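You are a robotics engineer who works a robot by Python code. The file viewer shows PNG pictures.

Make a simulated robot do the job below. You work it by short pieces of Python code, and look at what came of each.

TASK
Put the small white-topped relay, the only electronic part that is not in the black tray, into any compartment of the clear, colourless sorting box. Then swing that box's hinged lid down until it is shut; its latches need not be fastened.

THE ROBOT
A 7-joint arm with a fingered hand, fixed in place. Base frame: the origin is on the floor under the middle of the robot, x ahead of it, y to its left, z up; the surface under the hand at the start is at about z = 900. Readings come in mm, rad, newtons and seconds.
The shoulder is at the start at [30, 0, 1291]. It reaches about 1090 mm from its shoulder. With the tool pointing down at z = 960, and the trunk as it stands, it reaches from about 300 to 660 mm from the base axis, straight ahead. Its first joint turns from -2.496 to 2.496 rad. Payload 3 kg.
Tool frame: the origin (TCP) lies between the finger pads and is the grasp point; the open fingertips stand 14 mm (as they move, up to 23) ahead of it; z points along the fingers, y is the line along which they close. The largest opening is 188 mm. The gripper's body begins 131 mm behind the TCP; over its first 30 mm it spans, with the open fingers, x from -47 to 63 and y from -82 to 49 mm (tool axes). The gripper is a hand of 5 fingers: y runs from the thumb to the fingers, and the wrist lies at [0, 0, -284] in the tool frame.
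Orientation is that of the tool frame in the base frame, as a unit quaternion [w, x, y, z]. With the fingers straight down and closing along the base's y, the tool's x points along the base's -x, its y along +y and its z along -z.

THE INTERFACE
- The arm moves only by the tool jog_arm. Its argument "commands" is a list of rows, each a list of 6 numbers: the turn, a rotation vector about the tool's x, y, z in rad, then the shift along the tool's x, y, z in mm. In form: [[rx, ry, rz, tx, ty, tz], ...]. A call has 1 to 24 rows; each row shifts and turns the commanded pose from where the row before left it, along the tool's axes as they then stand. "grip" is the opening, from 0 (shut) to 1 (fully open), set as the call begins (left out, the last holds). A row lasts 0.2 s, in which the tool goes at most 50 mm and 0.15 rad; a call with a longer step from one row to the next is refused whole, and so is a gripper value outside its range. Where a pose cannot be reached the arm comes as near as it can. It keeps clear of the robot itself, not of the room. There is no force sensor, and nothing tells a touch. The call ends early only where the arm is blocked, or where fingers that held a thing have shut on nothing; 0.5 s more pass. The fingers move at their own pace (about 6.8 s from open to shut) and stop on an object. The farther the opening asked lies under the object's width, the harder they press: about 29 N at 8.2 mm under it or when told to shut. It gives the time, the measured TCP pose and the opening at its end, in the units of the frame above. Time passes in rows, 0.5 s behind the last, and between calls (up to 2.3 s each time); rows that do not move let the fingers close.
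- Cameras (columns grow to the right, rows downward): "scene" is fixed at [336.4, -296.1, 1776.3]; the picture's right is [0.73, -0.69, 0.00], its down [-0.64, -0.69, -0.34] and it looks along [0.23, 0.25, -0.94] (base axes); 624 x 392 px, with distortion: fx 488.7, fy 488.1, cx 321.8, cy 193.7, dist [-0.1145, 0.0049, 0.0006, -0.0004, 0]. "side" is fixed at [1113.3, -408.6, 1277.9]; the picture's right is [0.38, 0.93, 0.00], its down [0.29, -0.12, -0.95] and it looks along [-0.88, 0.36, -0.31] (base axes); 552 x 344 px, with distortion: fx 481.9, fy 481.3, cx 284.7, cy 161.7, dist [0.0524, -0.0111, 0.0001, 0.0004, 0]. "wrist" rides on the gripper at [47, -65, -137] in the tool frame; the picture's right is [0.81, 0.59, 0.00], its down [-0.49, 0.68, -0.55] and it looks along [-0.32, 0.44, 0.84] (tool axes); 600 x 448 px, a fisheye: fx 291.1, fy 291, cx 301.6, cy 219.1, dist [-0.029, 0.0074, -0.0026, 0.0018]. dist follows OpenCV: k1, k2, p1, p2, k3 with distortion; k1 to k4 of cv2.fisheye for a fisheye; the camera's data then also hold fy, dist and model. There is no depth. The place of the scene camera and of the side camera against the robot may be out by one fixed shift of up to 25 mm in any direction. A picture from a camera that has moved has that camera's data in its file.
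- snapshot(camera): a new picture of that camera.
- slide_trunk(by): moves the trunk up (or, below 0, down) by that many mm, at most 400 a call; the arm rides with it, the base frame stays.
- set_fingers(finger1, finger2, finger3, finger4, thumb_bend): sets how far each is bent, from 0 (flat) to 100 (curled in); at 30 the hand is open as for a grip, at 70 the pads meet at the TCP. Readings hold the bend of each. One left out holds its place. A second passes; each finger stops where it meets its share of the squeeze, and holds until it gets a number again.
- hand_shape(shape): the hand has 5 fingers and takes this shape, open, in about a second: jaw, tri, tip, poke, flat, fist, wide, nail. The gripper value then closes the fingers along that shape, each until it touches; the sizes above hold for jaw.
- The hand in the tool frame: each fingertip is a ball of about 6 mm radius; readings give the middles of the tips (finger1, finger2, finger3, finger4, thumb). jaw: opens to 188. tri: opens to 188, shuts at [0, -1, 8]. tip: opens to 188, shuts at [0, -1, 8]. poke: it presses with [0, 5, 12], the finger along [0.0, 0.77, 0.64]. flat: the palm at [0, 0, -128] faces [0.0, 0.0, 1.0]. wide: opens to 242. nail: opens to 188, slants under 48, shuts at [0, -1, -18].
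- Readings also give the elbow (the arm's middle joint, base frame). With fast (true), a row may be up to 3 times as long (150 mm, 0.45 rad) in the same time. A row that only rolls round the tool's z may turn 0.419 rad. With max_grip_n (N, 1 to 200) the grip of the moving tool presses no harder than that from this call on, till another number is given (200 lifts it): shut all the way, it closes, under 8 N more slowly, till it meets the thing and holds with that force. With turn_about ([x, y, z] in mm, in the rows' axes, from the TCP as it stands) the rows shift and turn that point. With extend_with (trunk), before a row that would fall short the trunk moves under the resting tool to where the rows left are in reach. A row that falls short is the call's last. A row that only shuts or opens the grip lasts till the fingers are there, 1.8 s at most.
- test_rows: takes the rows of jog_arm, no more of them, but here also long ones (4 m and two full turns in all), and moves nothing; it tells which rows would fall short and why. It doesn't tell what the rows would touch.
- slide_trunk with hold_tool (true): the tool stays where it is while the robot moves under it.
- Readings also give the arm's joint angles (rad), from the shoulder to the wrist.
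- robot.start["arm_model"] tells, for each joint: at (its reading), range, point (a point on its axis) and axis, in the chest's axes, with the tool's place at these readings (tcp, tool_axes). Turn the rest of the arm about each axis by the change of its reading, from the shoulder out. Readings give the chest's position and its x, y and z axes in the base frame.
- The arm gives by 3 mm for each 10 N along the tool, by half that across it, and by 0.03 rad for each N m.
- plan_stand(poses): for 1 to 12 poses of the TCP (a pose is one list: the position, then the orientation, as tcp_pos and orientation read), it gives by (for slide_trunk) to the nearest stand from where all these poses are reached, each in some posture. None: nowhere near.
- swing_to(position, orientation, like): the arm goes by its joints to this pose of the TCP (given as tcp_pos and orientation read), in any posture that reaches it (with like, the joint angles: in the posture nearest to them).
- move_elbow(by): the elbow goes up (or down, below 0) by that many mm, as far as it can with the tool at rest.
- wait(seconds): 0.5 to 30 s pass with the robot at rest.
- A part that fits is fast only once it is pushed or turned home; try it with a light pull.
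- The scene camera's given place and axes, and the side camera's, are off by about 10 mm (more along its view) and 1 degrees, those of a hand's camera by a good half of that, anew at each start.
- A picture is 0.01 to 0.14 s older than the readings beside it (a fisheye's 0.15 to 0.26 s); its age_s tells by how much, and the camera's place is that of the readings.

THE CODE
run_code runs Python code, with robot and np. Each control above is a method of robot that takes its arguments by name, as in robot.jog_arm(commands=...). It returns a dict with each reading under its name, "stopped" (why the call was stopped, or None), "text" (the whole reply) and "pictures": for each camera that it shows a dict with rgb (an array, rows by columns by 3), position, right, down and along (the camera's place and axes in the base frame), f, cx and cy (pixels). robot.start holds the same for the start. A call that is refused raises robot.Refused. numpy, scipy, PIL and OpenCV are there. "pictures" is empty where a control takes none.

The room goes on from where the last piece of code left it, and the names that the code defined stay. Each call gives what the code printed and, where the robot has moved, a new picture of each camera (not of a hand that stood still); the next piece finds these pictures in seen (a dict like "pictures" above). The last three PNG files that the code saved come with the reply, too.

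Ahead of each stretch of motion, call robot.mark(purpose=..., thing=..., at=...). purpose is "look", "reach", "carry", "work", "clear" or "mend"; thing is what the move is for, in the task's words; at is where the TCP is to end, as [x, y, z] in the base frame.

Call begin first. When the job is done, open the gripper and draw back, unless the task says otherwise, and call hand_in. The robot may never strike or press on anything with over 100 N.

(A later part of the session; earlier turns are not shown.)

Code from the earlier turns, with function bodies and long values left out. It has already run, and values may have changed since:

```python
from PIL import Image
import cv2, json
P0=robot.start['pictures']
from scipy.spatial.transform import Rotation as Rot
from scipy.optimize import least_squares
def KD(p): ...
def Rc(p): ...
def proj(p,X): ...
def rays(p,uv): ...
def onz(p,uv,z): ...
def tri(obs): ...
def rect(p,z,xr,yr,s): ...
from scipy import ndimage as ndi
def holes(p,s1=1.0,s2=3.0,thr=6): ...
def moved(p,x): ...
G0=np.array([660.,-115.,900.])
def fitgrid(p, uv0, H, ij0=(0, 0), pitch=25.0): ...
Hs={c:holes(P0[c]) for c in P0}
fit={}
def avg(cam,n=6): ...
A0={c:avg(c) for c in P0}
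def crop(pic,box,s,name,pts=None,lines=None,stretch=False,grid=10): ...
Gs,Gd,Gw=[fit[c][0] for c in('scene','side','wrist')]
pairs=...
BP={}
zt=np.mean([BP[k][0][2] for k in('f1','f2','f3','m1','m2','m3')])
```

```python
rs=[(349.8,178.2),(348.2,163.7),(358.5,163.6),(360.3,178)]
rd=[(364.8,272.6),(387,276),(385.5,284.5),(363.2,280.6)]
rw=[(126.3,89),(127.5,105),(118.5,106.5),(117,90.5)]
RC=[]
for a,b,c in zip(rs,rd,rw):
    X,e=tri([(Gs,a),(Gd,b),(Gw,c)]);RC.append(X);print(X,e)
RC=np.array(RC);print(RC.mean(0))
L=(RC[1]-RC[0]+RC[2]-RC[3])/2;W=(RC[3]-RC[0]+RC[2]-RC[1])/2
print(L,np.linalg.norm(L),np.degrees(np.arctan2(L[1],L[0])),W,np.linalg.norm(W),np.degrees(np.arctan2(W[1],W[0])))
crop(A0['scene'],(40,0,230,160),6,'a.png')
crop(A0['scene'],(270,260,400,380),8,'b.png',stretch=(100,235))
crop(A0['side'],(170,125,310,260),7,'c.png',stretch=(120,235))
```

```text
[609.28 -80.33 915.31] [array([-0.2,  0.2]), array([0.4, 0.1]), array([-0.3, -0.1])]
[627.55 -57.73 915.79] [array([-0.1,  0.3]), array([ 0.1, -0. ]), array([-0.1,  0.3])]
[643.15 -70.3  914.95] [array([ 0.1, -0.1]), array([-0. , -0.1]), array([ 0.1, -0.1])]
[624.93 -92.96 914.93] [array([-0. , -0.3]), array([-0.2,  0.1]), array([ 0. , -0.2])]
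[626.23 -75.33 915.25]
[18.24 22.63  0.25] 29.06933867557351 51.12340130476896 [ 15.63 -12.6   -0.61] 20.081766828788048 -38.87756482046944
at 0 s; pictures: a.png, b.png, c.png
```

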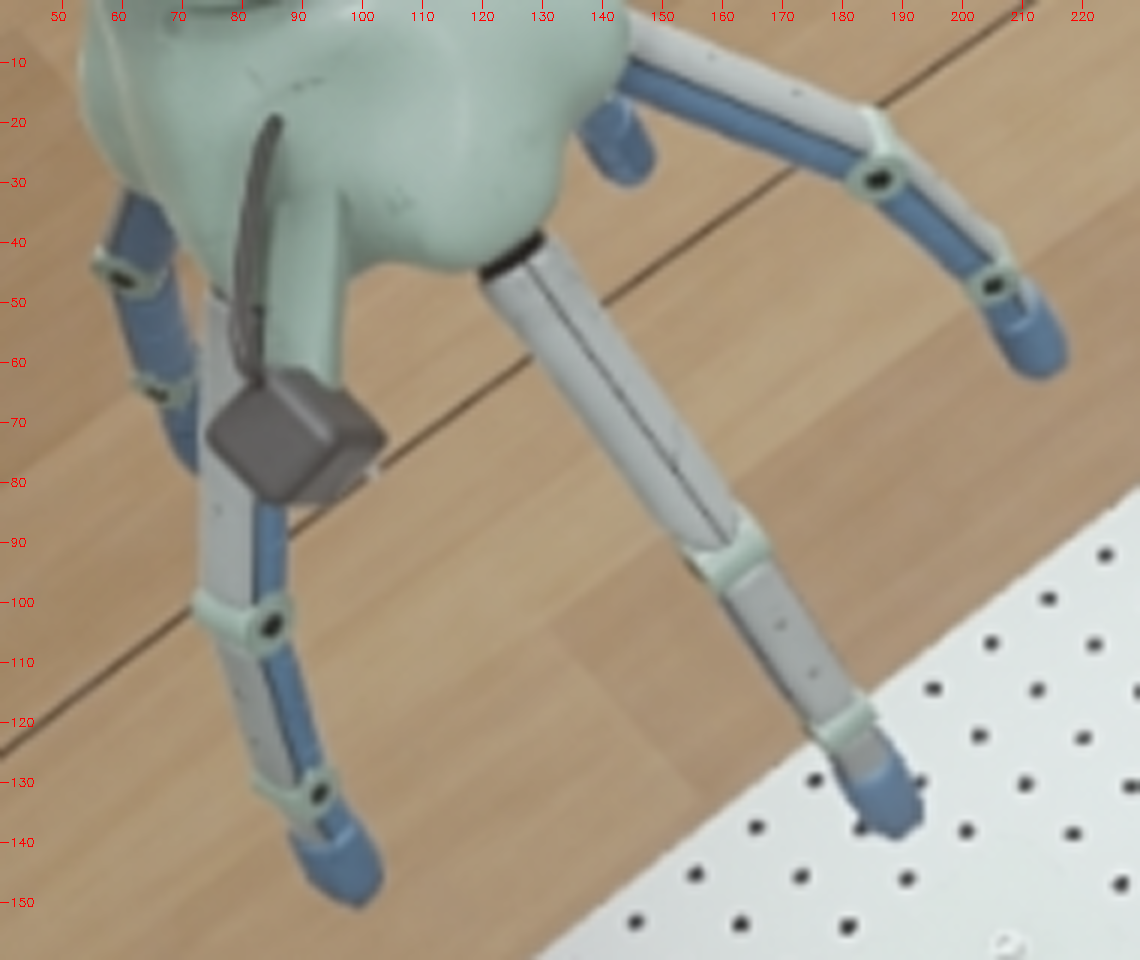

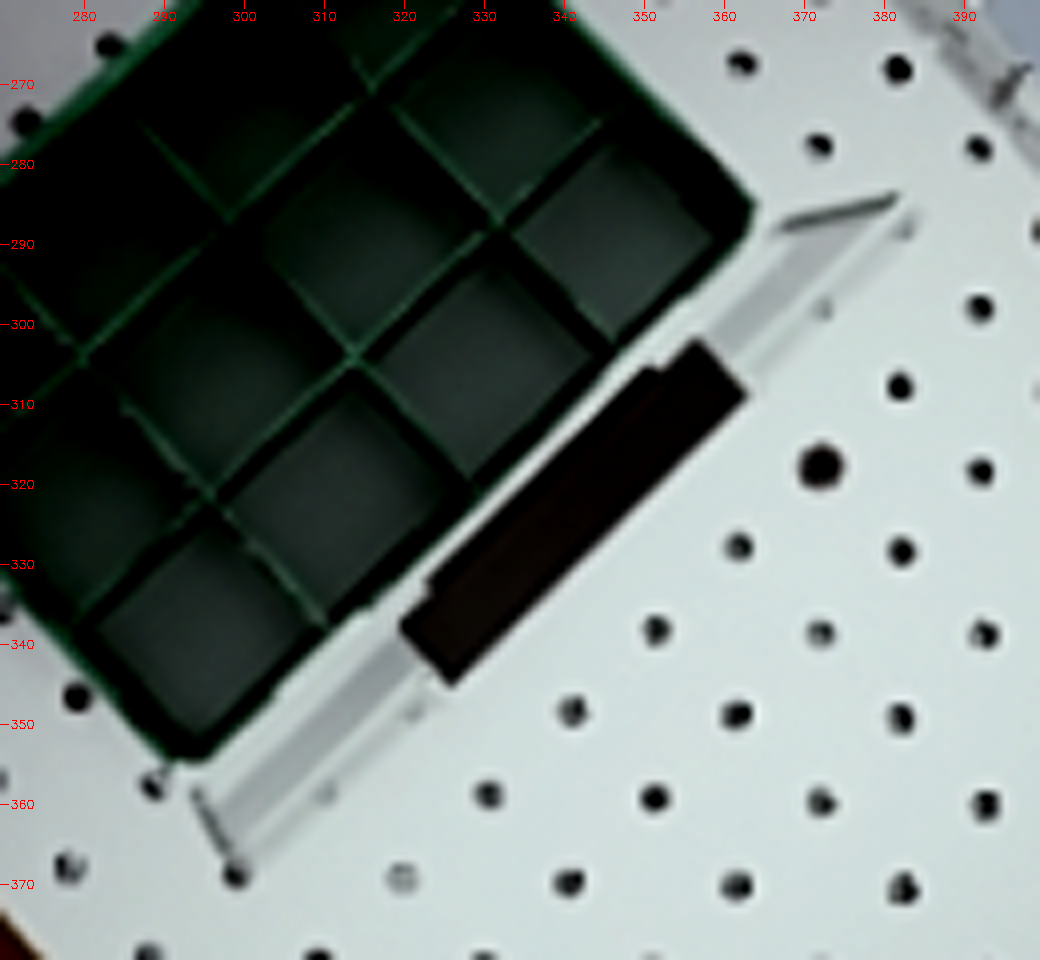

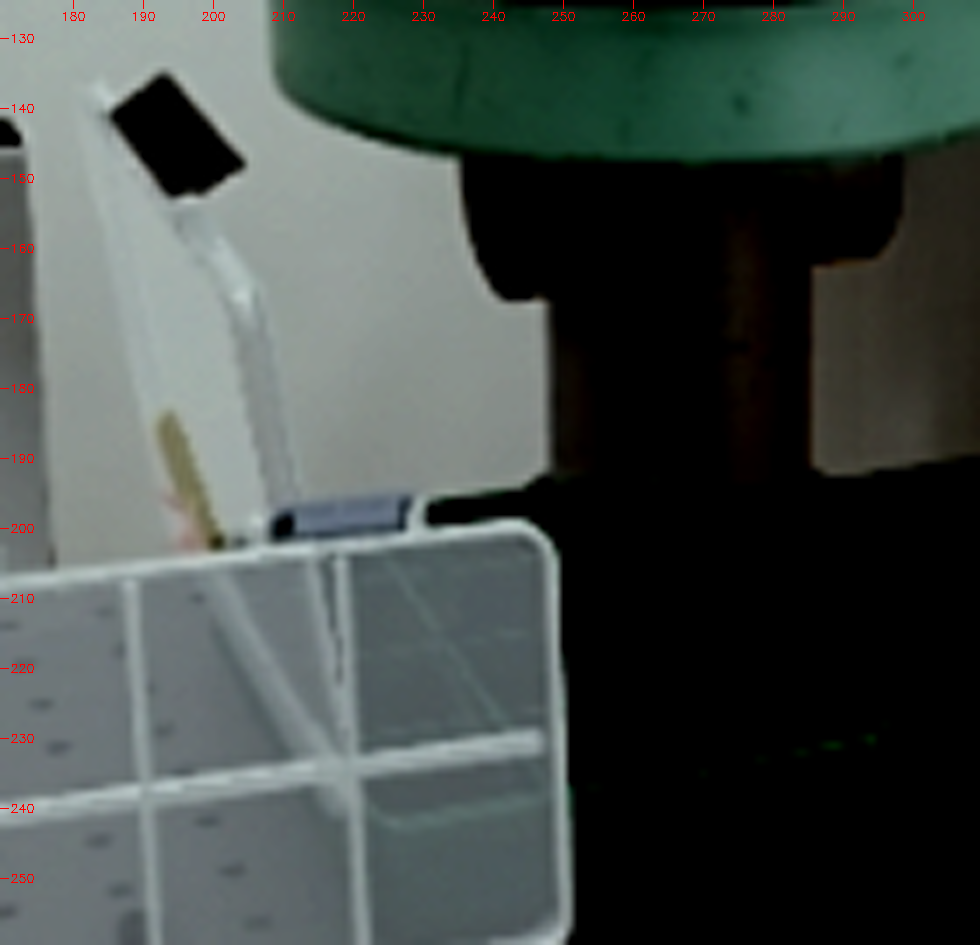

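```python
OFF=np.array([10.6,5.5,-4.7])
def Rdown(yaw_y_deg,tilt=None):
    a=np.radians(yaw_y_deg); y=np.array([np.cos(a),np.sin(a),0]); z=np.array([0,0,-1.]); R=np.c_[np.cross(y,z),y,z]
    if tilt is not None: R=Rot.from_rotvec(np.radians(tilt)).as_matrix()@R
    return R
def quat(R): q=Rot.from_matrix(R).as_quat(); return [float(q[3]),*map(float,q[:3])]
def R_of(q): return Rot.from_quat([q[1],q[2],q[3],q[0]]).as_matrix()
def rows_between(p0,R0,poses):
    rows=[]
    for p,R in poses:
        rows.append([*map(float,Rot.from_matrix(R0.T@R).as_rotvec()),*map(float,R0.T@(np.array(p)-p0))]); p0,R0=np.array(p,float),R
    return rows
pick=RC.mean(0)+OFF+[0,0,3]; place=np.array([608,-247,940])+OFF
ps=[(pick+[0,0,80],Rdown(141)),(pick,Rdown(141)),(pick+[0,0,60],Rdown(141)),(place+[0,0,30],Rdown(176)),(place,Rdown(176)),(place+[0,0,120],Rdown(176)),(np.array([505,-330,1010])+OFF,Rdown(176)),(np.array([615,-310,945])+OFF,Rdown(176))]
print(robot.plan_stand(poses=[[*map(float,p),*quat(R)] for p,R in ps])['text'])
print(robot.test_rows(commands=rows_between(np.array(robot.start['tcp_pos']),R_of(robot.start['orientation']),ps))['text'])
print(tri([(Gs,[382,284.5]),(Gd,[204,166])]))
print(tri([(Gs,[362.8,308.8]),(Gd,[194,152.5])]),tri([(Gs,[356.5,302]),(Gd,[204.5,148])]),tri([(Gs,[326,345]),(Gd,[185.5,141])]))
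print('latch',tri([(Gs,[399.5,254]),(Gd,[229,197])]),tri([(Gs,[410.5,266]),(Gd,[210,199])]),tri([(Gs,[433.5,293]),(Gd,[166,204.5])]),tri([(Gs,[445,305.5]),(Gd,[146,206])]))
```

```text
by: None
would fall short: row 4, 5, 6, 7, 8 (row 4: joint 2, 7 at its end (1 is at the shoulder); short by 59.0 mm and 0.209 rad; no clear posture reaches the last pose from here; it does with the tool turned by [-0.017, -0.262, 0.0] rad about the base axes; with extend_with the robot looks for a place from which the rows are in reach)
fingertips at the last pose, as now bent (base frame): [[649.0, -402.0, 932.0], [540.0, -358.0, 932.0], [548.0, -240.0, 932.0], [663.0, -212.0, 932.0], [725.0, -312.0, 932.0]]
(array([ 482.91, -265.19, 1051.18]), [array([0.6, 0.9]), array([ 1.2, -0.1])])
(array([ 436.77, -269.94, 1057.72]), [array([0.3, 0.4]), array([ 0.5, -0. ])]) (array([ 436.54, -255.65, 1062.8 ]), [array([-0.2, -0.3]), array([-0.4,  0. ])]) (array([ 363.96, -269.34, 1055.74]), [array([-0. , -0.1]), array([-0.1,  0. ])])
latch (array([ 542.23, -248.82, 1025.45]), [array([0. , 0.1]), array([ 0.1, -0. ])]) (array([ 540.9 , -273.54, 1025.87]), [array([-0., -0.]), array([-0.1,  0. ])]) (array([ 536.39, -327.29, 1024.99]), [array([0.2, 0.2]), array([ 0.3, -0. ])]) (array([ 534.95, -351.65, 1026.23]), [array([-0.1, -0.2]), array([-0.3,  0. ])])
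at 0 s; pictures: scene, wrist, side
```

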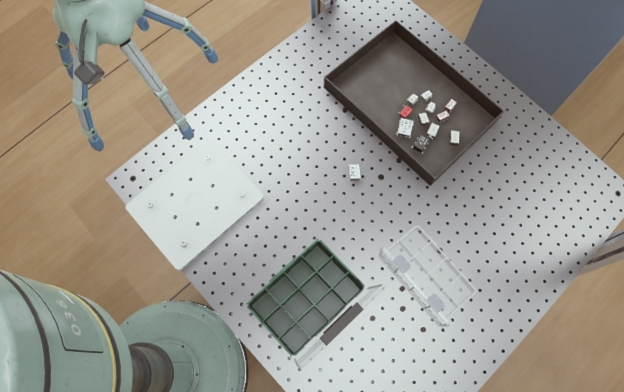

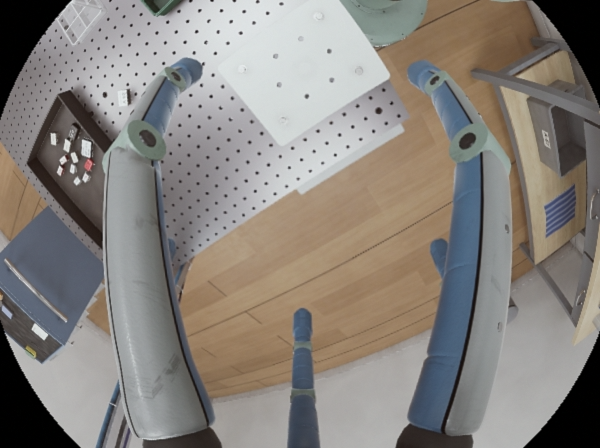

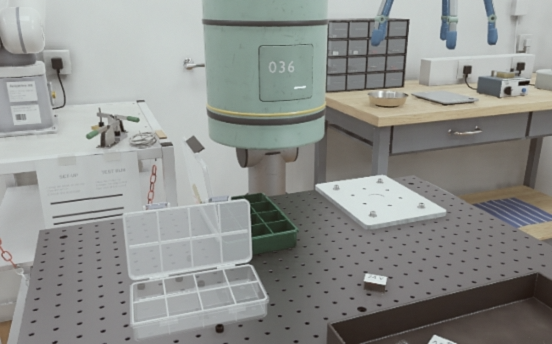

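```python
AM=robot.start['arm_model']; q0=np.array(AM['at']); QR=np.array(AM['range']); AP=np.array(AM['point']); AX=np.array(AM['axis'])
CH=np.array(robot.start['chest position'])
def fk(q,dz=0,full=False):
    R=np.eye(3);t=np.zeros(3);pts=[]
    for i in range(7):
        pts.append(R@AP[i]+t+CH+[0,0,dz])
        Ri=Rot.from_rotvec(AX[i]*(q[i]-q0[i])).as_matrix()
        t=R@(AP[i]-Ri@AP[i])+t;R=R@Ri
    p=R@np.array(AM['tcp'])+t+CH+[0,0,dz]; Rt=R@np.array(AM['tool_axes']).T
    return (p,Rt,np.array(pts)) if full else (p,Rt)
def ik(p,R,dz=0,qi=None,mar=0.0,w=0.05):
    qi=q0 if qi is None else qi
    n=np.linalg.norm(AX,axis=1); lo=QR[:,0]+mar/n; hi=QR[:,1]-mar/n
    def f(q):
        a,B=fk(q,dz); return np.r_[a-p,300*Rot.from_matrix(B@R.T).as_rotvec(),w*(q-qi)*n]
    s=least_squares(f,np.clip(qi,lo+1e-4,hi-1e-4),bounds=(lo,hi),max_nfev=80); return s.x,np.linalg.norm(s.fun[:6])
print(np.linalg.norm(AX,axis=1), np.degrees(QR*np.linalg.norm(AX,axis=1)[:,None]))
for dz in (90,0,-100,-200,-300,-400):
    out=[]
    for r in (640,660,680,700,720,740):
        q,e=ik(np.array([r,0,940.]),Rdown(45),dz); out.append(round(e,1))
    print(dz,out,q)
```

```text
[1. 3. 2. 4. 1. 3. 1.] [[-141.  141.]
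 [ -72.  111.]
 [ -72.   72.]
 [ -68.  148.]
 [-164.  164.]
 [-117.  117.]
 [-172.  172.]]
90 [np.float64(111.3), np.float64(125.1), np.float64(139.1), np.float64(153.2), np.float64(167.4), np.float64(181.8)] [-0.04  0.56  0.02  0.06  0.    0.3  -0.78]
0 [np.float64(73.5), np.float64(87.7), np.float64(102.1), np.float64(116.5), np.float64(131.1), np.float64(145.8)] [-0.04  0.52  0.02  0.06 -0.    0.35 -0.78]
-100 [np.float64(44.5), np.float64(59.0), np.float64(73.5), np.float64(88.1), np.float64(102.9), np.float64(117.7)] [-0.04  0.47  0.02  0.06 -0.01  0.42 -0.79]
-200 [np.float64(28.9), np.float64(43.4), np.float64(58.0), np.float64(72.7), np.float64(87.4), np.float64(102.2)] [-0.03  0.42  0.02  0.06 -0.01  0.48 -0.79]
-300 [np.float64(26.2), np.float64(40.7), np.float64(55.2), np.float64(69.8), np.float64(84.3), np.float64(99.0)] [-0.03  0.36  0.02  0.06 -0.02  0.53 -0.79]
-400 [np.float64(36.3), np.float64(50.5), np.float64(64.8), np.float64(79.0), np.float64(93.2), np.float64(107.4)] [-0.03  0.31  0.02  0.06 -0.02  0.58 -0.79]
at 0 s; pictures: none, as the robot has not moved
```

```python
import time
t=time.time()
for z in (935,1010,1060):
    out=[]
    for r in (640,660,680,700,720,740):
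        a=np.radians(-22); 
        out.append(robot.plan_stand(poses=[[r*np.cos(a),r*np.sin(a),z,*quat(Rdown(45))]]).get('by'))
    print(z,out,time.time()-t)
for yaw in (176,140,104,68,32,-4,-40,-76,-112,-148):
    print(yaw,robot.plan_stand(poses=[[*map(float,place),*quat(Rdown(yaw))]])['text'])
```

```text
935 [0.0, 0.0, -100.0, None, None, None] 0.7259521484375
1010 [0.0, 0.0, -100.0, None, None, None] 1.4321367740631104
1060 [0.0, 0.0, 0.0, None, None, None] 2.12964129447937
176 by: -100.0
140 by: -100.0
104 by: -100.0
68 by: -100.0
32 by: -100.0
-4 by: -100.0
-40 by: -100.0
-76 by: -100.0
-112 by: -100.0
-148 by: -100.0
at 0 s; pictures: scene, wrist, side
```

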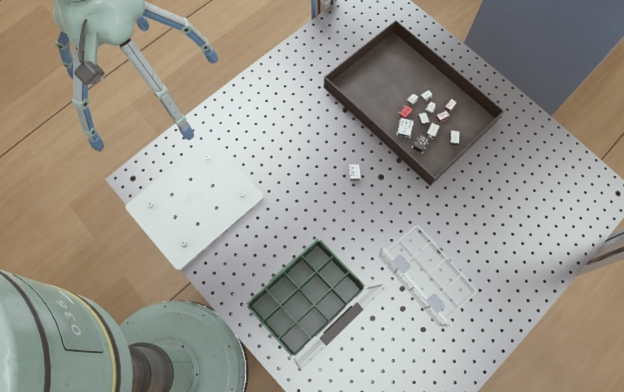

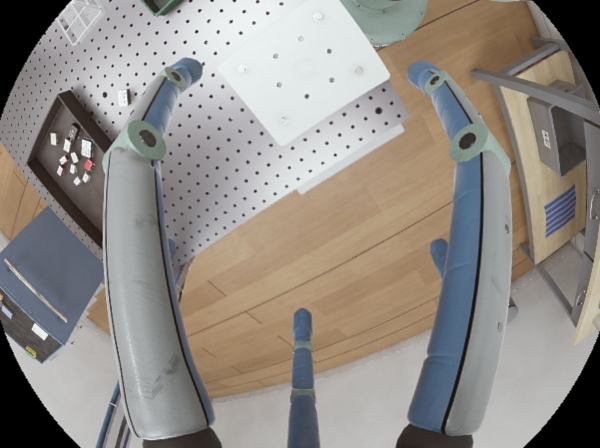

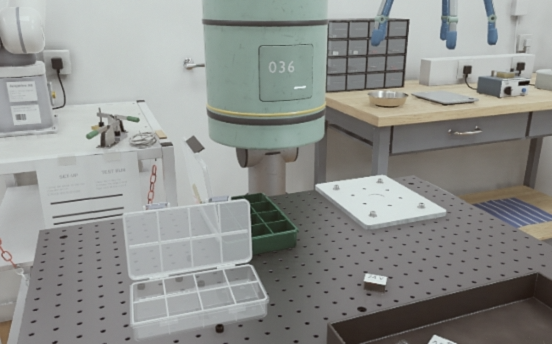

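```python
Cs=moved(Gs,np.r_[0,0,0,OFF]);Cd=moved(Gd,np.r_[0,0,0,OFF]);Cw=moved(Gw,np.r_[0,0,0,OFF])
p_0=np.array(robot.start['tcp_pos']);R_0=R_of(robot.start['orientation'])
def totool(X): 
    v=R_0.T@(X-p_0); return v,round(np.hypot(*v[:2]),1),round(np.degrees(np.arctan2(v[1],v[0])),1)
for n,o in (('f1 pip',[(Cs,[85,103.7]),(Cw,[467,141])]),('f1 dip',[(Cs,[93,131.5]),(Cw,[435,80])]),('th dip',[(Cs,[178.5,121]),(Cd,[381.5,18.5])]),('f4 dip',[(Cs,[205.5,45]),(Cd,[452.5,19])]),('f4 tip',[(Cs,[212.5,58]),(Cd,[450.3,45])]),('th tip',[(Cs,[188.5,135]),(Cd,[375,42])])):
    X,e=tri(o);print(n,totool(X),e)
def onplane(p,uv,n,P):
    d=rays(p,uv)[0]; return p['position']+d*((P-p['position'])@n)/(d@n)
for n,uv,a,off in (('f4 pip',[186,29.5],198,8),('f4 dip',[205,47],198,7),('f4 base',[143,10],198,0)):
    t=np.array([-np.sin(np.radians(a)),np.cos(np.radians(a)),0]); N=R_0@t
    print(n,totool(onplane(Cs,uv,N,p_0+off*N)))
T=np.array(robot.start['fingertips'])@R_0.T+p_0
crop(A0['scene'],(40,0,230,160),6,'a.png',pts=proj(Cs,T))
crop(A0['side'],(360,0,510,60),8,'b.png',pts=proj(Cd,T))
crop(A0['wrist'],(130,40,480,340),3,'c.png',pts=proj(Cw,T),grid=20)
```

```text
f1 pip (array([ 71.41, -27.77, -68.34]), np.float64(76.6), np.float64(-21.2)) [array([-0.8, -0.5]), array([-3.1, -2.3])]
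f1 dip (array([ 86.2 , -32.17, -22.47]), np.float64(92.0), np.float64(-20.5)) [array([-0.9, -0.1]), array([-2.4, -0.6])]
th dip (array([ -2.64, -93.12, -22.69]), np.float64(93.2), np.float64(-91.6)) [array([-0.5, -2.5]), array([-1.8,  1. ])]
f4 dip (array([-95.87, -29.81, -23.89]), np.float64(100.4), np.float64(-162.7)) [array([-0.1, -1.4]), array([-1.1,  0.8])]
f4 tip (array([-99.39, -29.51,  12.03]), np.float64(103.7), np.float64(-163.5)) [array([-0., -0.]), array([-0.,  0.])]
th tip (array([ -3.04, -99.99,  12.29]), np.float64(100.0), np.float64(-91.7)) [array([-0.1, -0.4]), array([-0.3,  0.2])]
f4 pip (array([-76.22, -33.18, -73.64]), np.float64(83.1), np.float64(-156.5))
f4 dip (array([-90.88, -36.89, -28.27]), np.float64(98.1), np.float64(-157.9))
f4 base (array([ -43.52,  -14.14, -120.36]), np.float64(45.8), np.float64(-162.0))
at 0 s; pictures: a.png, b.png, c.png
```

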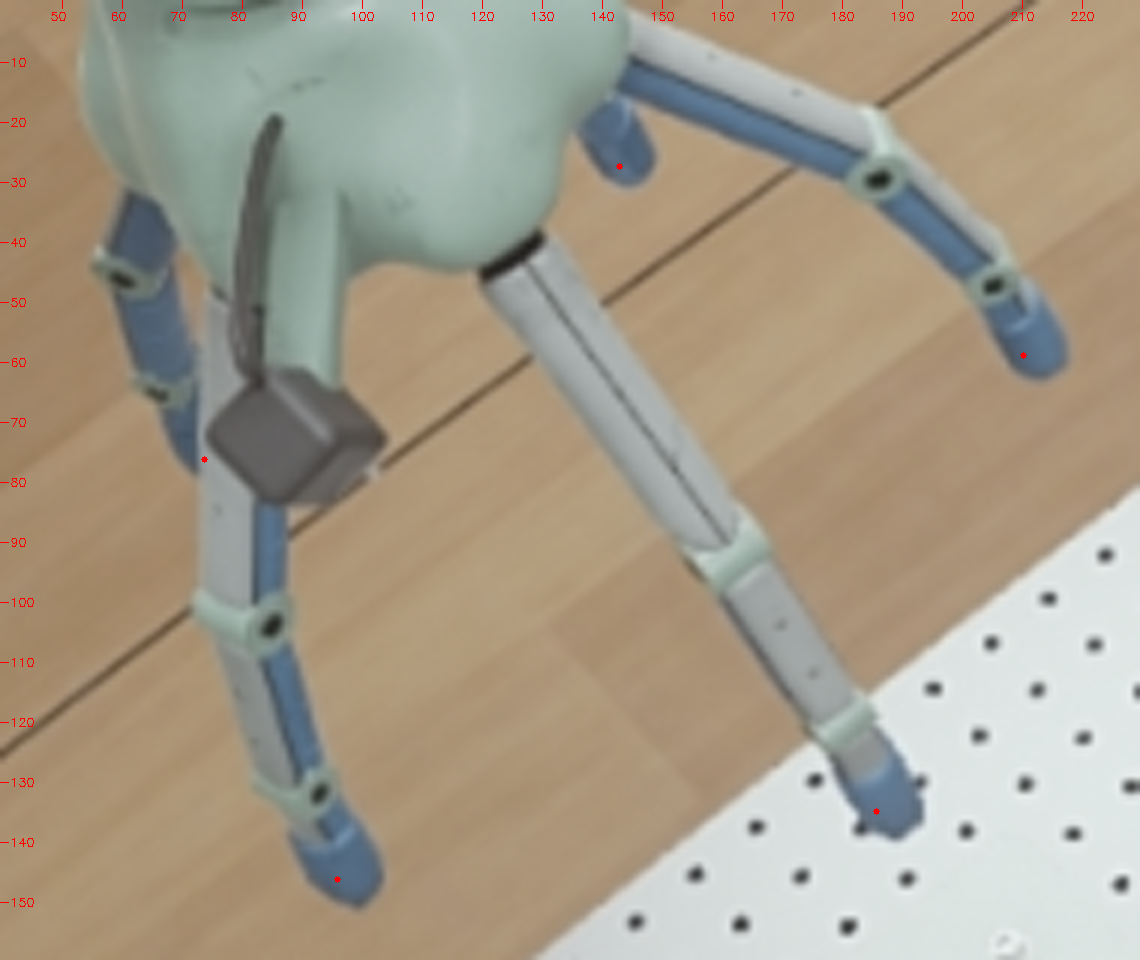

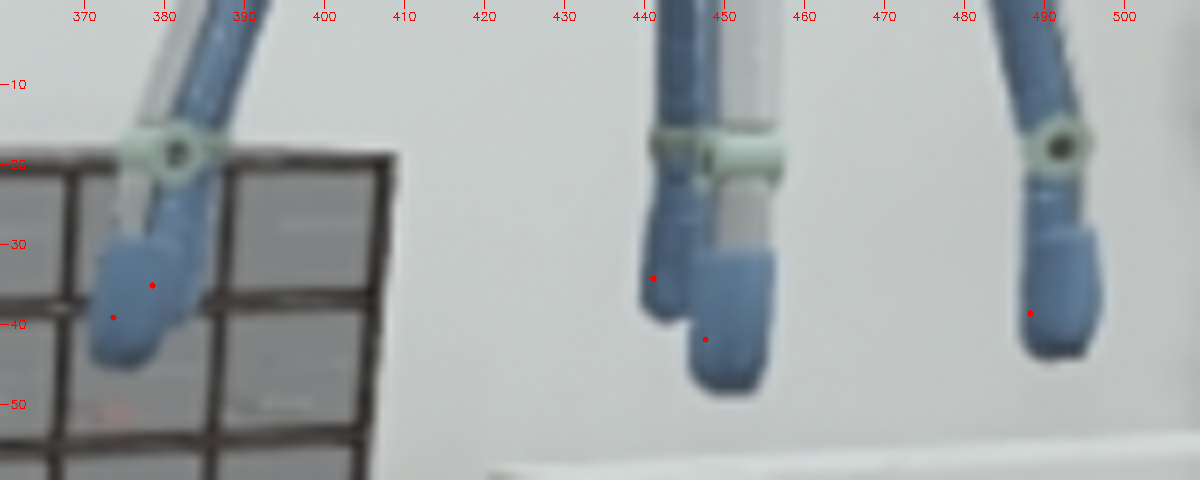

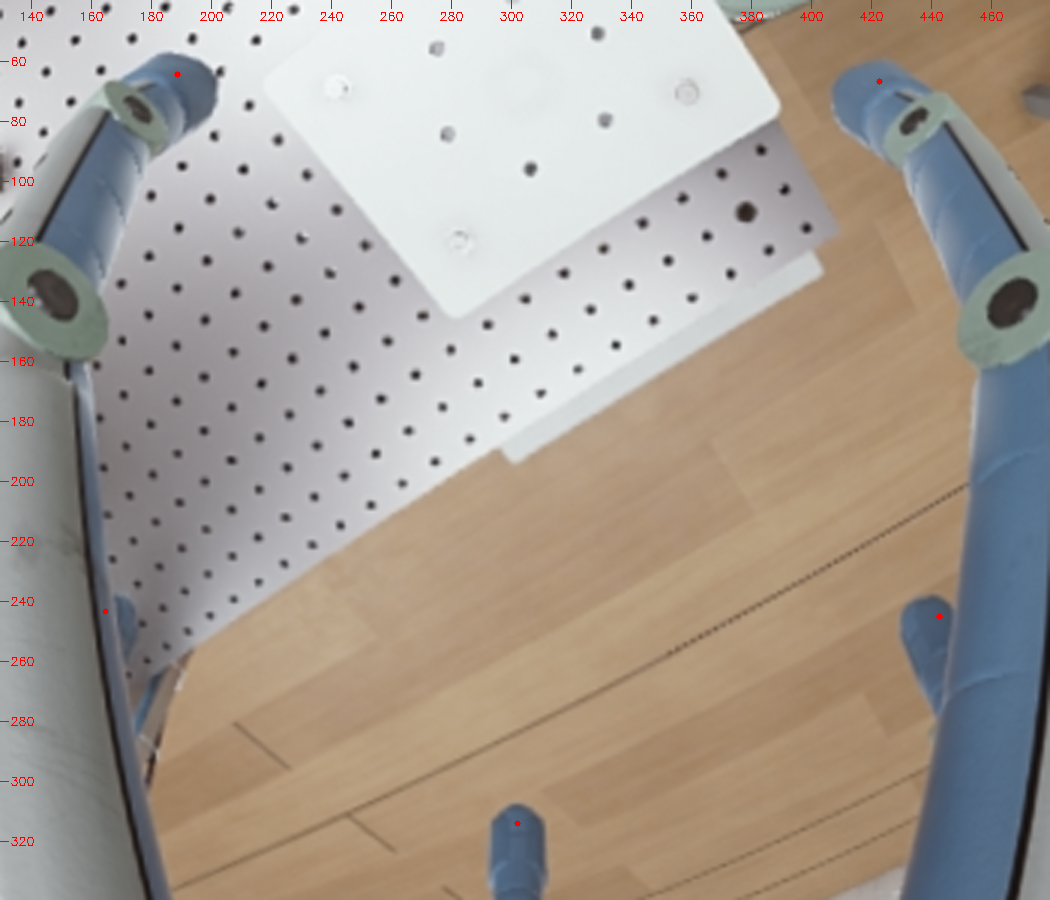

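```python
LOG=[(dict(robot.start),A0)]
def show(r): print({k:r[k] for k in r if k not in('pictures','text','chest axes')})
robot.mark(purpose='reach',thing='small white-topped relay',at=[637,-70,919])
r=robot.hand_shape(shape='tip'); show(r)
r=robot.slide_trunk(by=-150); show(r)
A1={c:avg(c,3) for c in P0}; LOG.append((r,A1))
```

```text
{'stopped': None, 'time': 0.9, 'tcp_pos': [415.5, 144.3, 1210.6], 'orientation': [0.0, 0.0, 1.0, 0.0], 'finger_gap': 187.8, 'shape': 'tip', 'bend': [0.0, 30.0, 30.0, 0.0, 29.0], 'fingertips': [[137.1, -44.0, -17.8], [59.1, 80.7, 7.7], [-59.0, 79.7, 8.5], [-137.3, -44.2, -17.4], [0.2, -100.1, 7.9]], 'joint angles': [-0.419, 0.157, 0.089, 0.461, -0.215, 0.276, -1.089], 'elbow': [294.5, 78.3, 1682.9], 'trunk travel left (down, up)': [-400.0, 90.0], 'chest position': [0.5, -0.6, 1376.5]}
{'stopped': None, 'time': 3.3, 'tcp_pos': [414.7, 144.1, 1061.3], 'orientation': [0.0, 0.0, 1.0, 0.001], 'finger_gap': 187.7, 'shape': 'tip', 'bend': [0.0, 30.0, 30.0, 0.0, 30.0], 'fingertips': [[138.0, -44.8, -19.3], [59.1, 80.7, 7.7], [-59.0, 79.7, 8.5], [-137.9, -45.6, -18.4], [0.2, -100.1, 7.9]], 'joint angles': [-0.419, 0.157, 0.091, 0.461, -0.216, 0.278, -1.086], 'elbow': [297.6, 80.6, 1533.7], 'trunk travel left (down, up)': [-250.0, 240.0], 'chest position': [-0.5, -0.8, 1225.0]}
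at 3 s; pictures: scene, wrist, side
```

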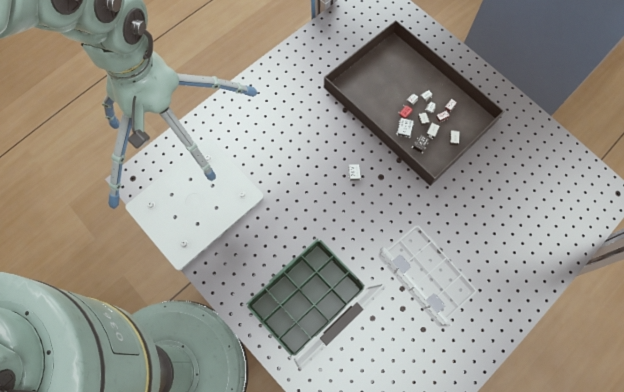

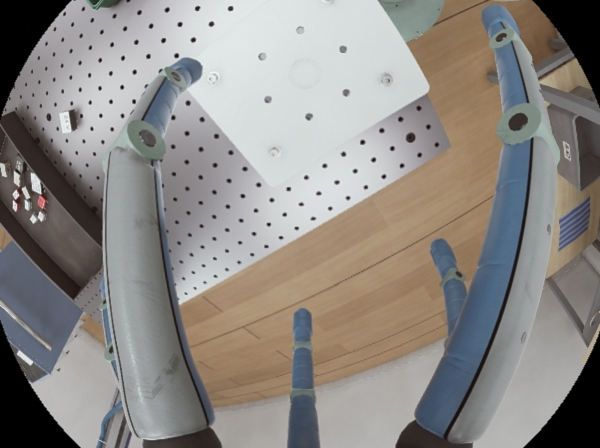

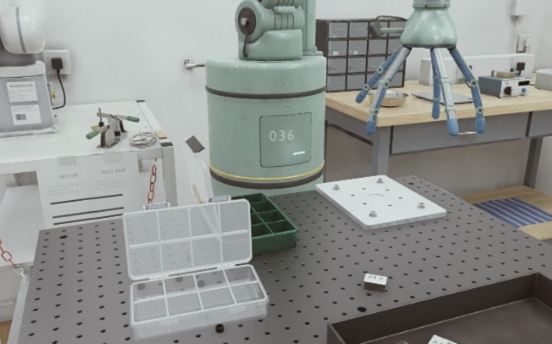

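```python
def fitgrid2(p,x0,verbose=True):
    H=holes(p,1.3,4.0,6); x=np.array(x0,float)
    for tol in (7,5,3,2):
        q=moved(p,x); d=rays(q,H); X=onz(q,H,900); ij=np.round((X-G0)[:,:2]/25); Y=np.c_[G0[:2]+ij*25,np.full(len(ij),900)]
        m=(d[:,2]<-0.45)&(np.linalg.norm(X-Y,axis=1)<tol)&(X[:,0]>275)&(X[:,1]<245)
        f=lambda x: np.r_[(proj(moved(p,x),Y[m])-H[m]).ravel()/0.3,(x-x0)[:3]/0.03,(x-x0)[3:]/10]
        x=least_squares(f,x,loss='cauchy' if tol<7 else 'soft_l1').x
    q=moved(p,x); e=np.linalg.norm(proj(q,Y)-H,axis=1); m&=e<0.8
    if verbose: print(m.sum(),np.sqrt((e[m]**2).mean()).round(2),np.degrees(x[:3]).round(2),x[3:].round(1))
    return q,x
W0,x0_=fitgrid2(A0['wrist'],np.r_[np.radians([-.45,.21,.48]),-OFF])
W1,x1_=fitgrid2(A1['wrist'],x0_)
print(A0['wrist']['position'],A1['wrist']['position'])
# box frame in grid coordinates
byaw=np.radians(-4.1); bx=np.array([np.cos(byaw),np.sin(byaw),0]); by=np.array([-bx[1],bx[0],0]); bz=np.array([0,0,1.])
BC=np.array([583.9,-303.25,900.])
print('green rim',tri([(Gs,[319,239]),(Gd,[298,229.5])]), 'tray',tri([(Gs,[434.5,177.5]),(Gd,[328,323.5])]))
def finger_pts(tip):
    r=np.hypot(tip[0],tip[1]); u=np.array([tip[0],tip[1],0])/r; b=np.array([36,-137.]);L=[79,48,34]
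    def ch(x):
        a=np.cumsum([x[0],x[1],0.8*x[1]]); return b+np.cumsum([[l*np.sin(t),l*np.cos(t)] for l,t in zip(L,a)],0)
    x=least_squares(lambda x:ch(x)[-1]-[r,tip[2]],[0.5,-0.4]).x
    P=np.r_[[b],ch(x)];P[-1]=[r,tip[2]]
    P=np.concatenate([np.linspace(P[i],P[i+1],10) for i in range(3)])
    return P[:,:1]*u+P[:,1:]*np.array([0,0,1.])
def hand_pts(tips): return np.concatenate([finger_pts(t) for t in tips])
def tips_at(r,z=11): return [[138,-45,-19],[r*.588,r*.809,z],[-r*.588,r*.809,z],[-138,-45,-19],[0,-r,z]]
def dbox(P,c,R,h): return np.linalg.norm(np.maximum(abs((P-c)@R)-h,0),axis=1)
RB=np.c_[bx,by,bz]; HG=BC-45*bx+26*bz
def lidR(a): a=np.radians(a); d=np.cos(a)*bx+np.sin(a)*bz; return np.c_[d,by,np.cross(d,by)]
def obstacles(a=99):
    RL=lidR(a)
    return {'lid':(HG+RL@[46,0,3],RL,[44,80,3.5]),'latch1':(HG+RL@[93,39,-7],RL,[4,14,12]),'latch2':(HG+RL@[93,-39,-7],RL,[4,14,12]),
     'greenlid':(np.array([398,-260,1000.]),np.eye(3),[88,13,64]),'green':(np.array([398,-182,917.]),np.eye(3),[88,63,17]),'tray':(np.array([820,-36,922.]),np.eye(3),[105,155,23])}
def clear(poses,HP,a=99):
    out={}
    for k,(c,R,h) in obstacles(a).items():
        out[k]=round(min(dbox(HP@Rr.T+p-OFF,c,R,np.array(h)).min() for p,Rr in poses)-9,1)
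    return out
print((BP['lt2'][0]-HG)@lidR(99),(np.array([542.2,-248.8,1025.5])-HG)@lidR(99))
print(finger_pts([0,-17.7,11])[[9,19,29]],finger_pts([0,-6,8])[[9,19,29]])
HP=hand_pts(tips_at(20))
cell=BC+21*bx+57.9*by
for z in (920,945,965,985): print(z,clear([(cell+OFF+[0,0,z-900],Rdown(-4))],HP))
print(clear([(RC.mean(0)+OFF+[0,0,6],Rdown(-39))],HP))
pc,Rcur=np.array(r['tcp_pos']),R_of(r['orientation'])
ps=[((pc+pick)/2+[0,0,40],Rdown(25)),(pick+[0,0,60],Rdown(-39)),(pick,Rdown(-39)),(pick+[0,0,60],Rdown(-4)),(place+[0,0,30],Rdown(-4)),(place,Rdown(-4)),(place+[0,0,120],Rdown(-4)),(np.array([505,-300,1010])+OFF,Rdown(-4)),(np.array([610,-305,945])+OFF,Rdown(-4))]
print(robot.test_rows(commands=rows_between(pc,Rcur,ps))['text'])
```

```text
262 0.16 [-0.44  0.21  0.49] [-10.6  -5.6   4.8]
169 0.19 [-0.43  0.21  0.27] [-10.   -7.9   5.3]
[ 369.1   76.5 1346.8] [ 368.5   78.9 1196.2]
green rim (array([ 485.02, -127.54,  931.02]), [array([-0.3, -0.6]), array([-0.8,  0.2])]) tray (array([ 717.11, -191.47,  939.11]), [array([0., 0.]), array([ 0.1, -0. ])])
[88.72 -0.1  -0.46] [ 98.35  51.33 -15.08]
[[  0.   -54.54 -60.21]
 [  0.   -40.36 -14.35]
 [  0.   -17.7   11.  ]] [[  0.   -49.48 -59.16]
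 [  0.   -31.27 -14.75]
 [  0.    -6.     8.  ]]
920 {'lid': np.float64(8.9), 'latch1': np.float64(6.0), 'latch2': np.float64(26.6), 'greenlid': np.float64(58.2), 'green': np.float64(68.5), 'tray': np.float64(62.6)}
945 {'lid': np.float64(12.8), 'latch1': np.float64(0.2), 'latch2': np.float64(19.9), 'greenlid': np.float64(58.2), 'green': np.float64(75.6), 'tray': np.float64(69.6)}
965 {'lid': np.float64(16.7), 'latch1': np.float64(-1.0), 'latch2': np.float64(15.3), 'greenlid': np.float64(58.2), 'green': np.float64(83.6), 'tray': np.float64(76.0)}
985 {'lid': np.float64(22.3), 'latch1': np.float64(4.1), 'latch2': np.float64(16.3), 'greenlid': np.float64(58.2), 'green': np.float64(94.9), 'tray': np.float64(85.9)}
{'lid': np.float64(63.3), 'latch1': np.float64(103.7), 'latch2': np.float64(175.7), 'greenlid': np.float64(85.6), 'green': np.float64(10.4), 'tray': np.float64(27.9)}
would fall short: row 9 (row 9: the arm can't take that pose from this posture; short by 14.0 mm and 0.0 rad; no clear posture reaches the last pose from here; it does with the tool turned by [0.175, -0.192, 0.0] rad about the base axes; with extend_with the robot looks for a place from which the rows are in reach)
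fingertips at the last pose, as now bent (base frame): [[586.0, -159.0, 959.0], [706.0, -247.0, 932.0], [698.0, -365.0, 932.0], [567.0, -435.0, 959.0], [521.0, -293.0, 932.0]]
at 3 s; pictures: scene, wrist, side
```

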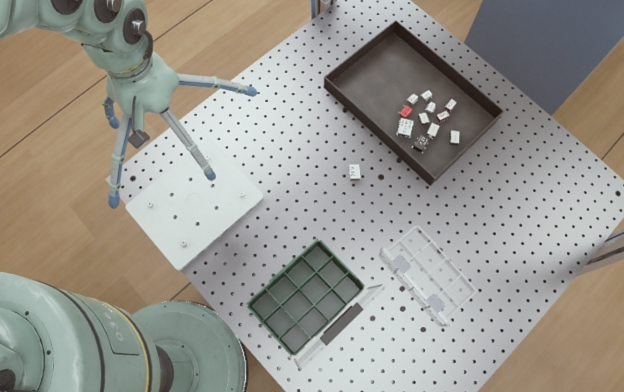

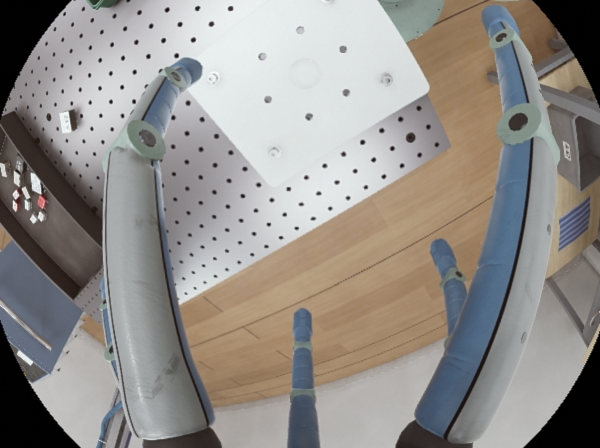

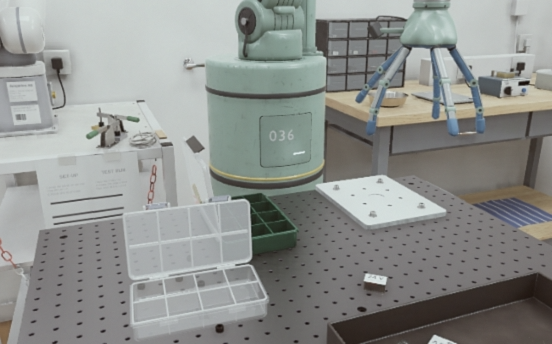

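```python
def ease(n): 
    t=np.arange(1,n+1)/n; return t*t*(3-2*t)
tgt=RC.mean(0)+OFF+[0,1,42]
S=ease(24)
ps=[(np.r_[pc[:2]+(tgt-pc)[:2]*s,pc[2]+(tgt-pc)[2]*s**2],Rdown(90-128.9*s)) for s in S]
cl=[clear([ps[i]],hand_pts(tips_at(100-66*(i+1)/24,15))) for i in range(24)]
mn={k:min(c[k] for c in cl) for k in cl[0]};print(mn)
rows=rows_between(pc,Rcur,ps)
t=robot.test_rows(commands=rows);print(t['text'])
if min(mn.values())>12 and 'would fall short' not in t['text'].split('\n')[0][:20] or 'none' in t['text'].split('\n')[0].lower() and min(mn.values())>12:
    r=robot.jog_arm(commands=rows,grip=0.27); show(r); CMD=ps[-1]
    A2={c:avg(c,3) for c in P0}; LOG.append((r,A2))
```

```text
{'lid': np.float64(55.9), 'latch1': np.float64(81.8), 'latch2': np.float64(158.0), 'greenlid': np.float64(82.2), 'green': np.float64(37.1), 'tray': np.float64(36.3)}
every row is in reach
fingertips at the last pose, as now bent (base frame): [[689.0, 66.0, 971.0], [737.0, -75.0, 944.0], [663.0, -167.0, 944.0], [516.0, -149.0, 971.0], [560.0, -7.0, 944.0]]
{'stopped': None, 'time': 8.5, 'tcp_pos': [638.5, -72.3, 953.7], 'orientation': [-0.002, 0.903, 0.43, -0.002], 'finger_gap': 50.6, 'shape': 'tip', 'bend': [5.0, 60.0, 60.0, 5.0, 59.0], 'fingertips': [[128.6, -41.6, -10.4], [18.0, 25.1, 7.1], [-18.1, 25.4, 7.4], [-128.9, -42.4, -9.9], [-0.4, -32.1, 7.9]], 'joint angles': [0.037, 0.442, 0.058, 0.129, -0.03, 0.435, 0.543], 'elbow': [456.4, -46.7, 1363.9], "joints allow a turn about the tool's z of": [2.618, -3.665], 'trunk travel left (down, up)': [-250.0, 240.0], 'chest position': [-0.6, -0.9, 1224.9]}
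at 9 s; pictures: scene, wrist, side
```

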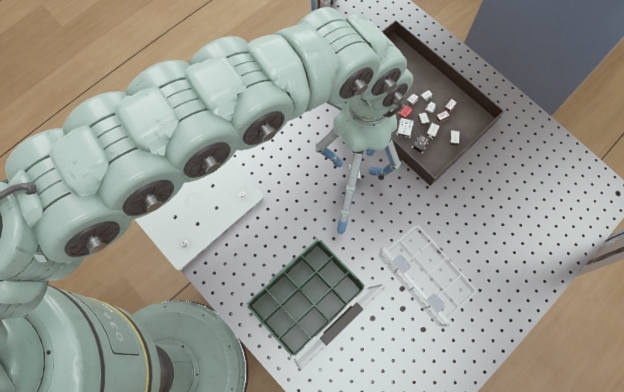

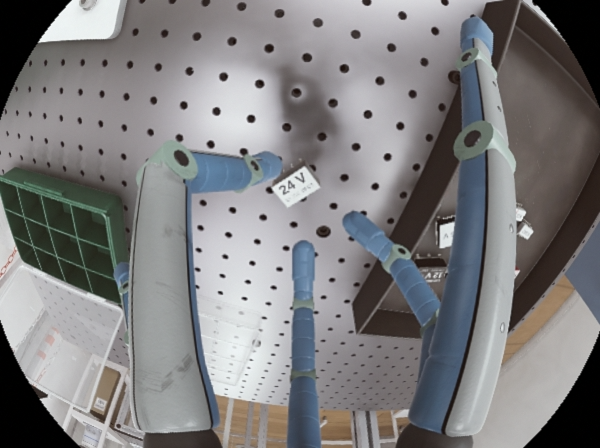

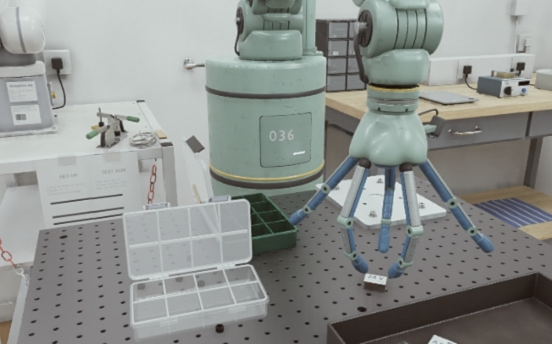

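```python
W2,x2_=fitgrid2(A2['wrist'],np.r_[0,0,0,-OFF])
WS=[W0,W1,W2]
def handeye(WS,rs):
    def f(x):
        o=[]
        for W,rr in zip(WS,rs):
            R=R_of(rr['orientation']);p=np.array(rr['tcp_pos']); Rg=Rot.from_rotvec([0,0,x[9]]).as_matrix()
            o+=list((p+R@x[:3]-(Rg@(W['position']-G0)+G0+x[3:6]))/0.7)
            o+=list(Rot.from_matrix((R@Rot.from_rotvec(x[6:9]).as_matrix()@RCT)@(Rg@Rc(W).T).T).as_rotvec()/0.003)
        return np.r_[o,(x[:3]-[47,-65,-137])/3]
    s=least_squares(f,np.r_[47,-65,-137,OFF,0,0,0,0]); return s
RCT=R_0.T@Rc(A0['wrist']).T
s=handeye(WS,[l[0] for l in LOG]);print(s.x[:6],np.degrees(s.x[6:]),s.fun)
HE=s.x; OFF2=HE[3:6]
pc,Rcur=np.array(r['tcp_pos']),R_of(r['orientation'])
T=np.array(r['fingertips'])@Rcur.T+pc-OFF2
print(T,RC.mean(0))
crop(A2['side'],(330,200,440,300),10,'a.png',pts=proj(Gd,T))
crop(A2['scene'],(305,130,410,245),9,'b.png',pts=proj(Gs,T))
crop(A2['wrist'],(230,130,400,280),6,'c.png',pts=proj(W2,np.r_[T,RC]))
```

```text
10 0.45 [-0.45  0.4  -0.78] [-5.6 -6.1  4.5]
[  47.69  -63.77 -137.      5.53    3.82   -3.45] [ 0.31 -0.06  0.92 -1.04] [ 0.73  0.22 -0.73  0.72 -1.58 -2.16 -0.68 -0.25  0.2   1.23 -1.21 -2.13 -0.05  0.03  0.53  3.42 -0.25  4.27  0.23  0.41  0.  ]
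[[ 681.79   49.92  967.53]
 [ 663.76  -77.95  949.88]
 [ 641.24 -106.17  949.65]
 [ 518.86 -149.48  967.52]
 [ 607.76  -56.18  949.42]] [626.23 -75.33 915.25]
at 9 s; pictures: a.png, b.png, c.png
```

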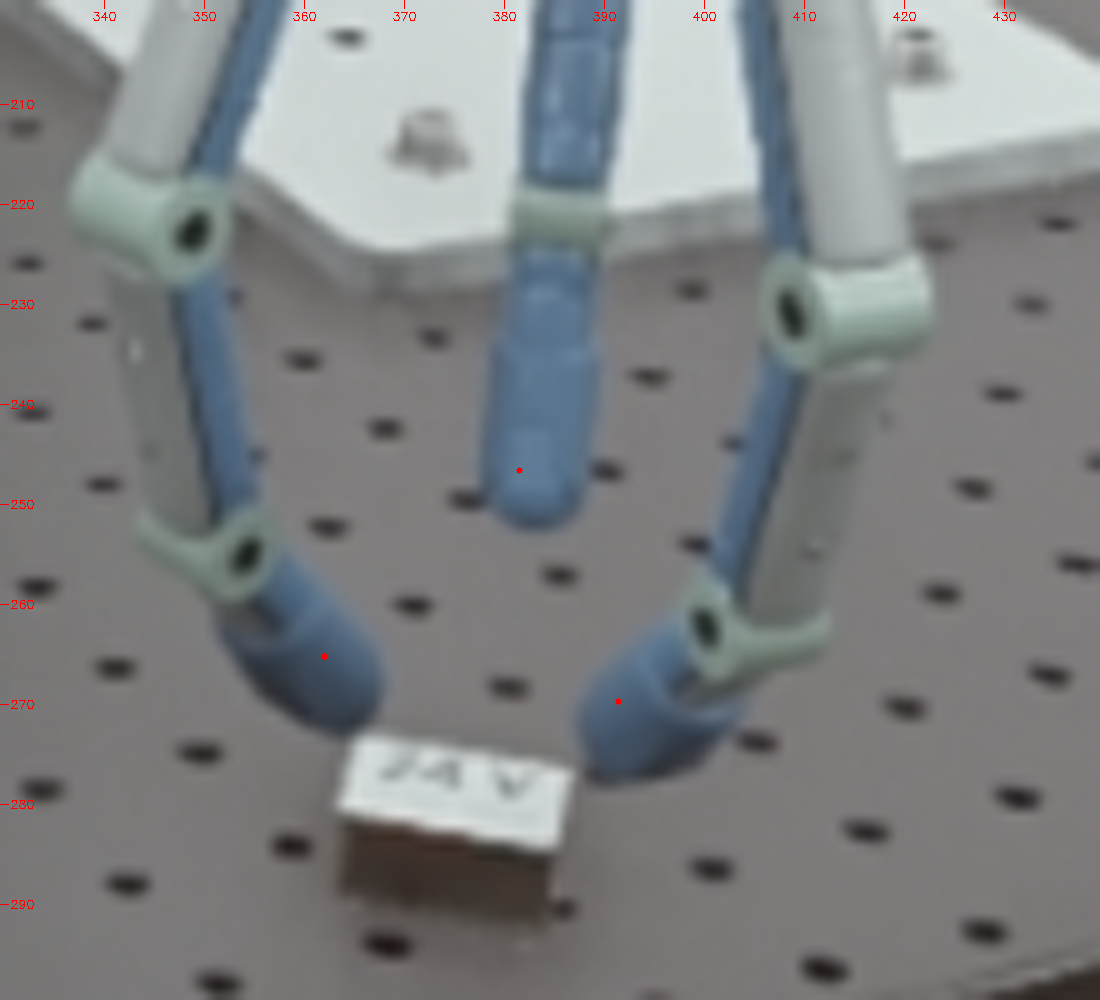

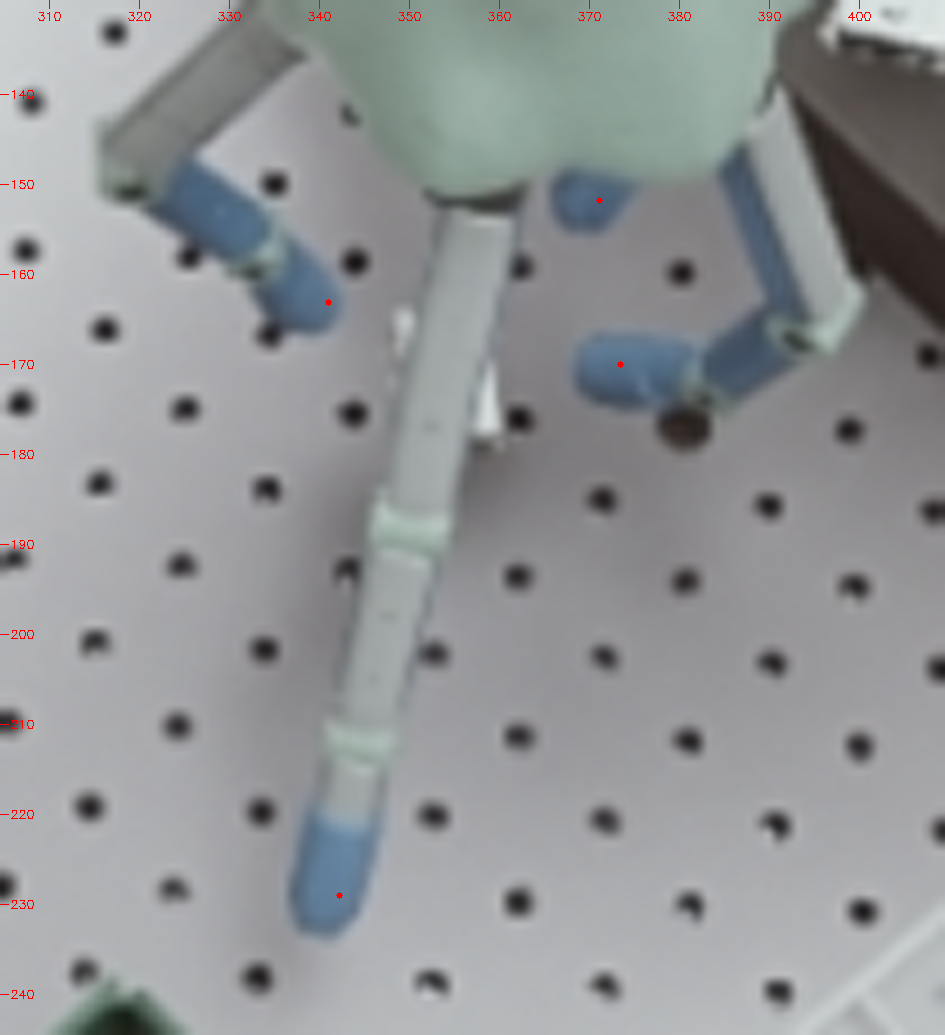

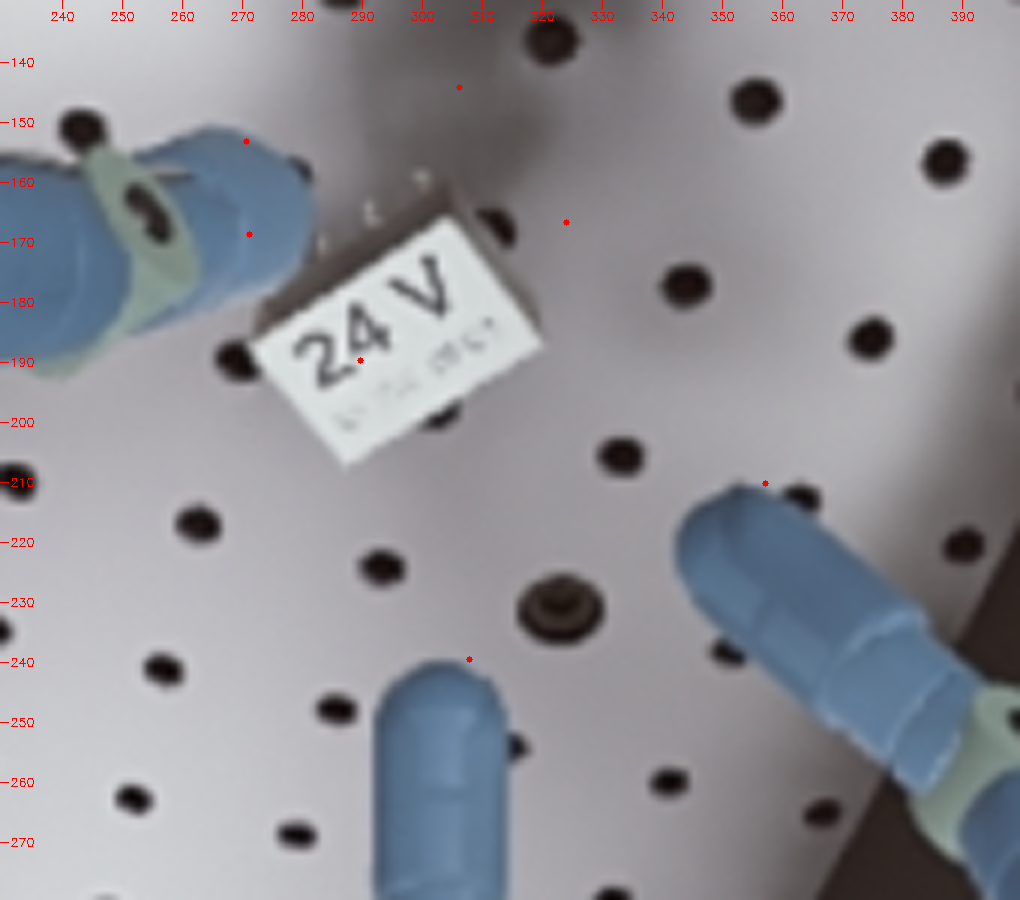

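```python
p=A2['wrist']; print(p['position'],pc+Rcur@[47,-65,-137],Rot.from_matrix(Rc(p).T@(Rcur@RCT).T).as_rotvec()*57.3)
uvr=np.array([[271,187],[304,165.3],[320.3,187],[287.3,207.3]])
print(onz(p,uvr,910.3))
d=(RC-onz(p,uvr,910.3)).mean(0);print(d)
W2,x2_=fitgrid2(p,np.r_[0,0,0,d])
H=holes(p,1.3,4,6);print(len(H))
ij=np.array([[i,j] for i in range(-12,4) for j in range(-12,10)]);Y=np.c_[G0[:2]+ij*25,np.full(len(ij),900)]
crop(p,(0,0,600,448),2,'a.png',pts=proj(W2,Y),grid=50)
```

```text
[ 617.8    6.1 1089.5] [ 618.39    4.9  1090.96] [ 0.   -0.08  0.16]
[[620.06 -86.34 910.3 ]
 [637.84 -64.9  910.3 ]
 [652.91 -77.57 910.3 ]
 [634.79 -99.31 910.3 ]]
[-10.17   6.7    4.95]
141 0.26 [0.48 0.24 0.73] [-10.1   4.3   4.5]
435
at 9 s; pictures: a.png
```

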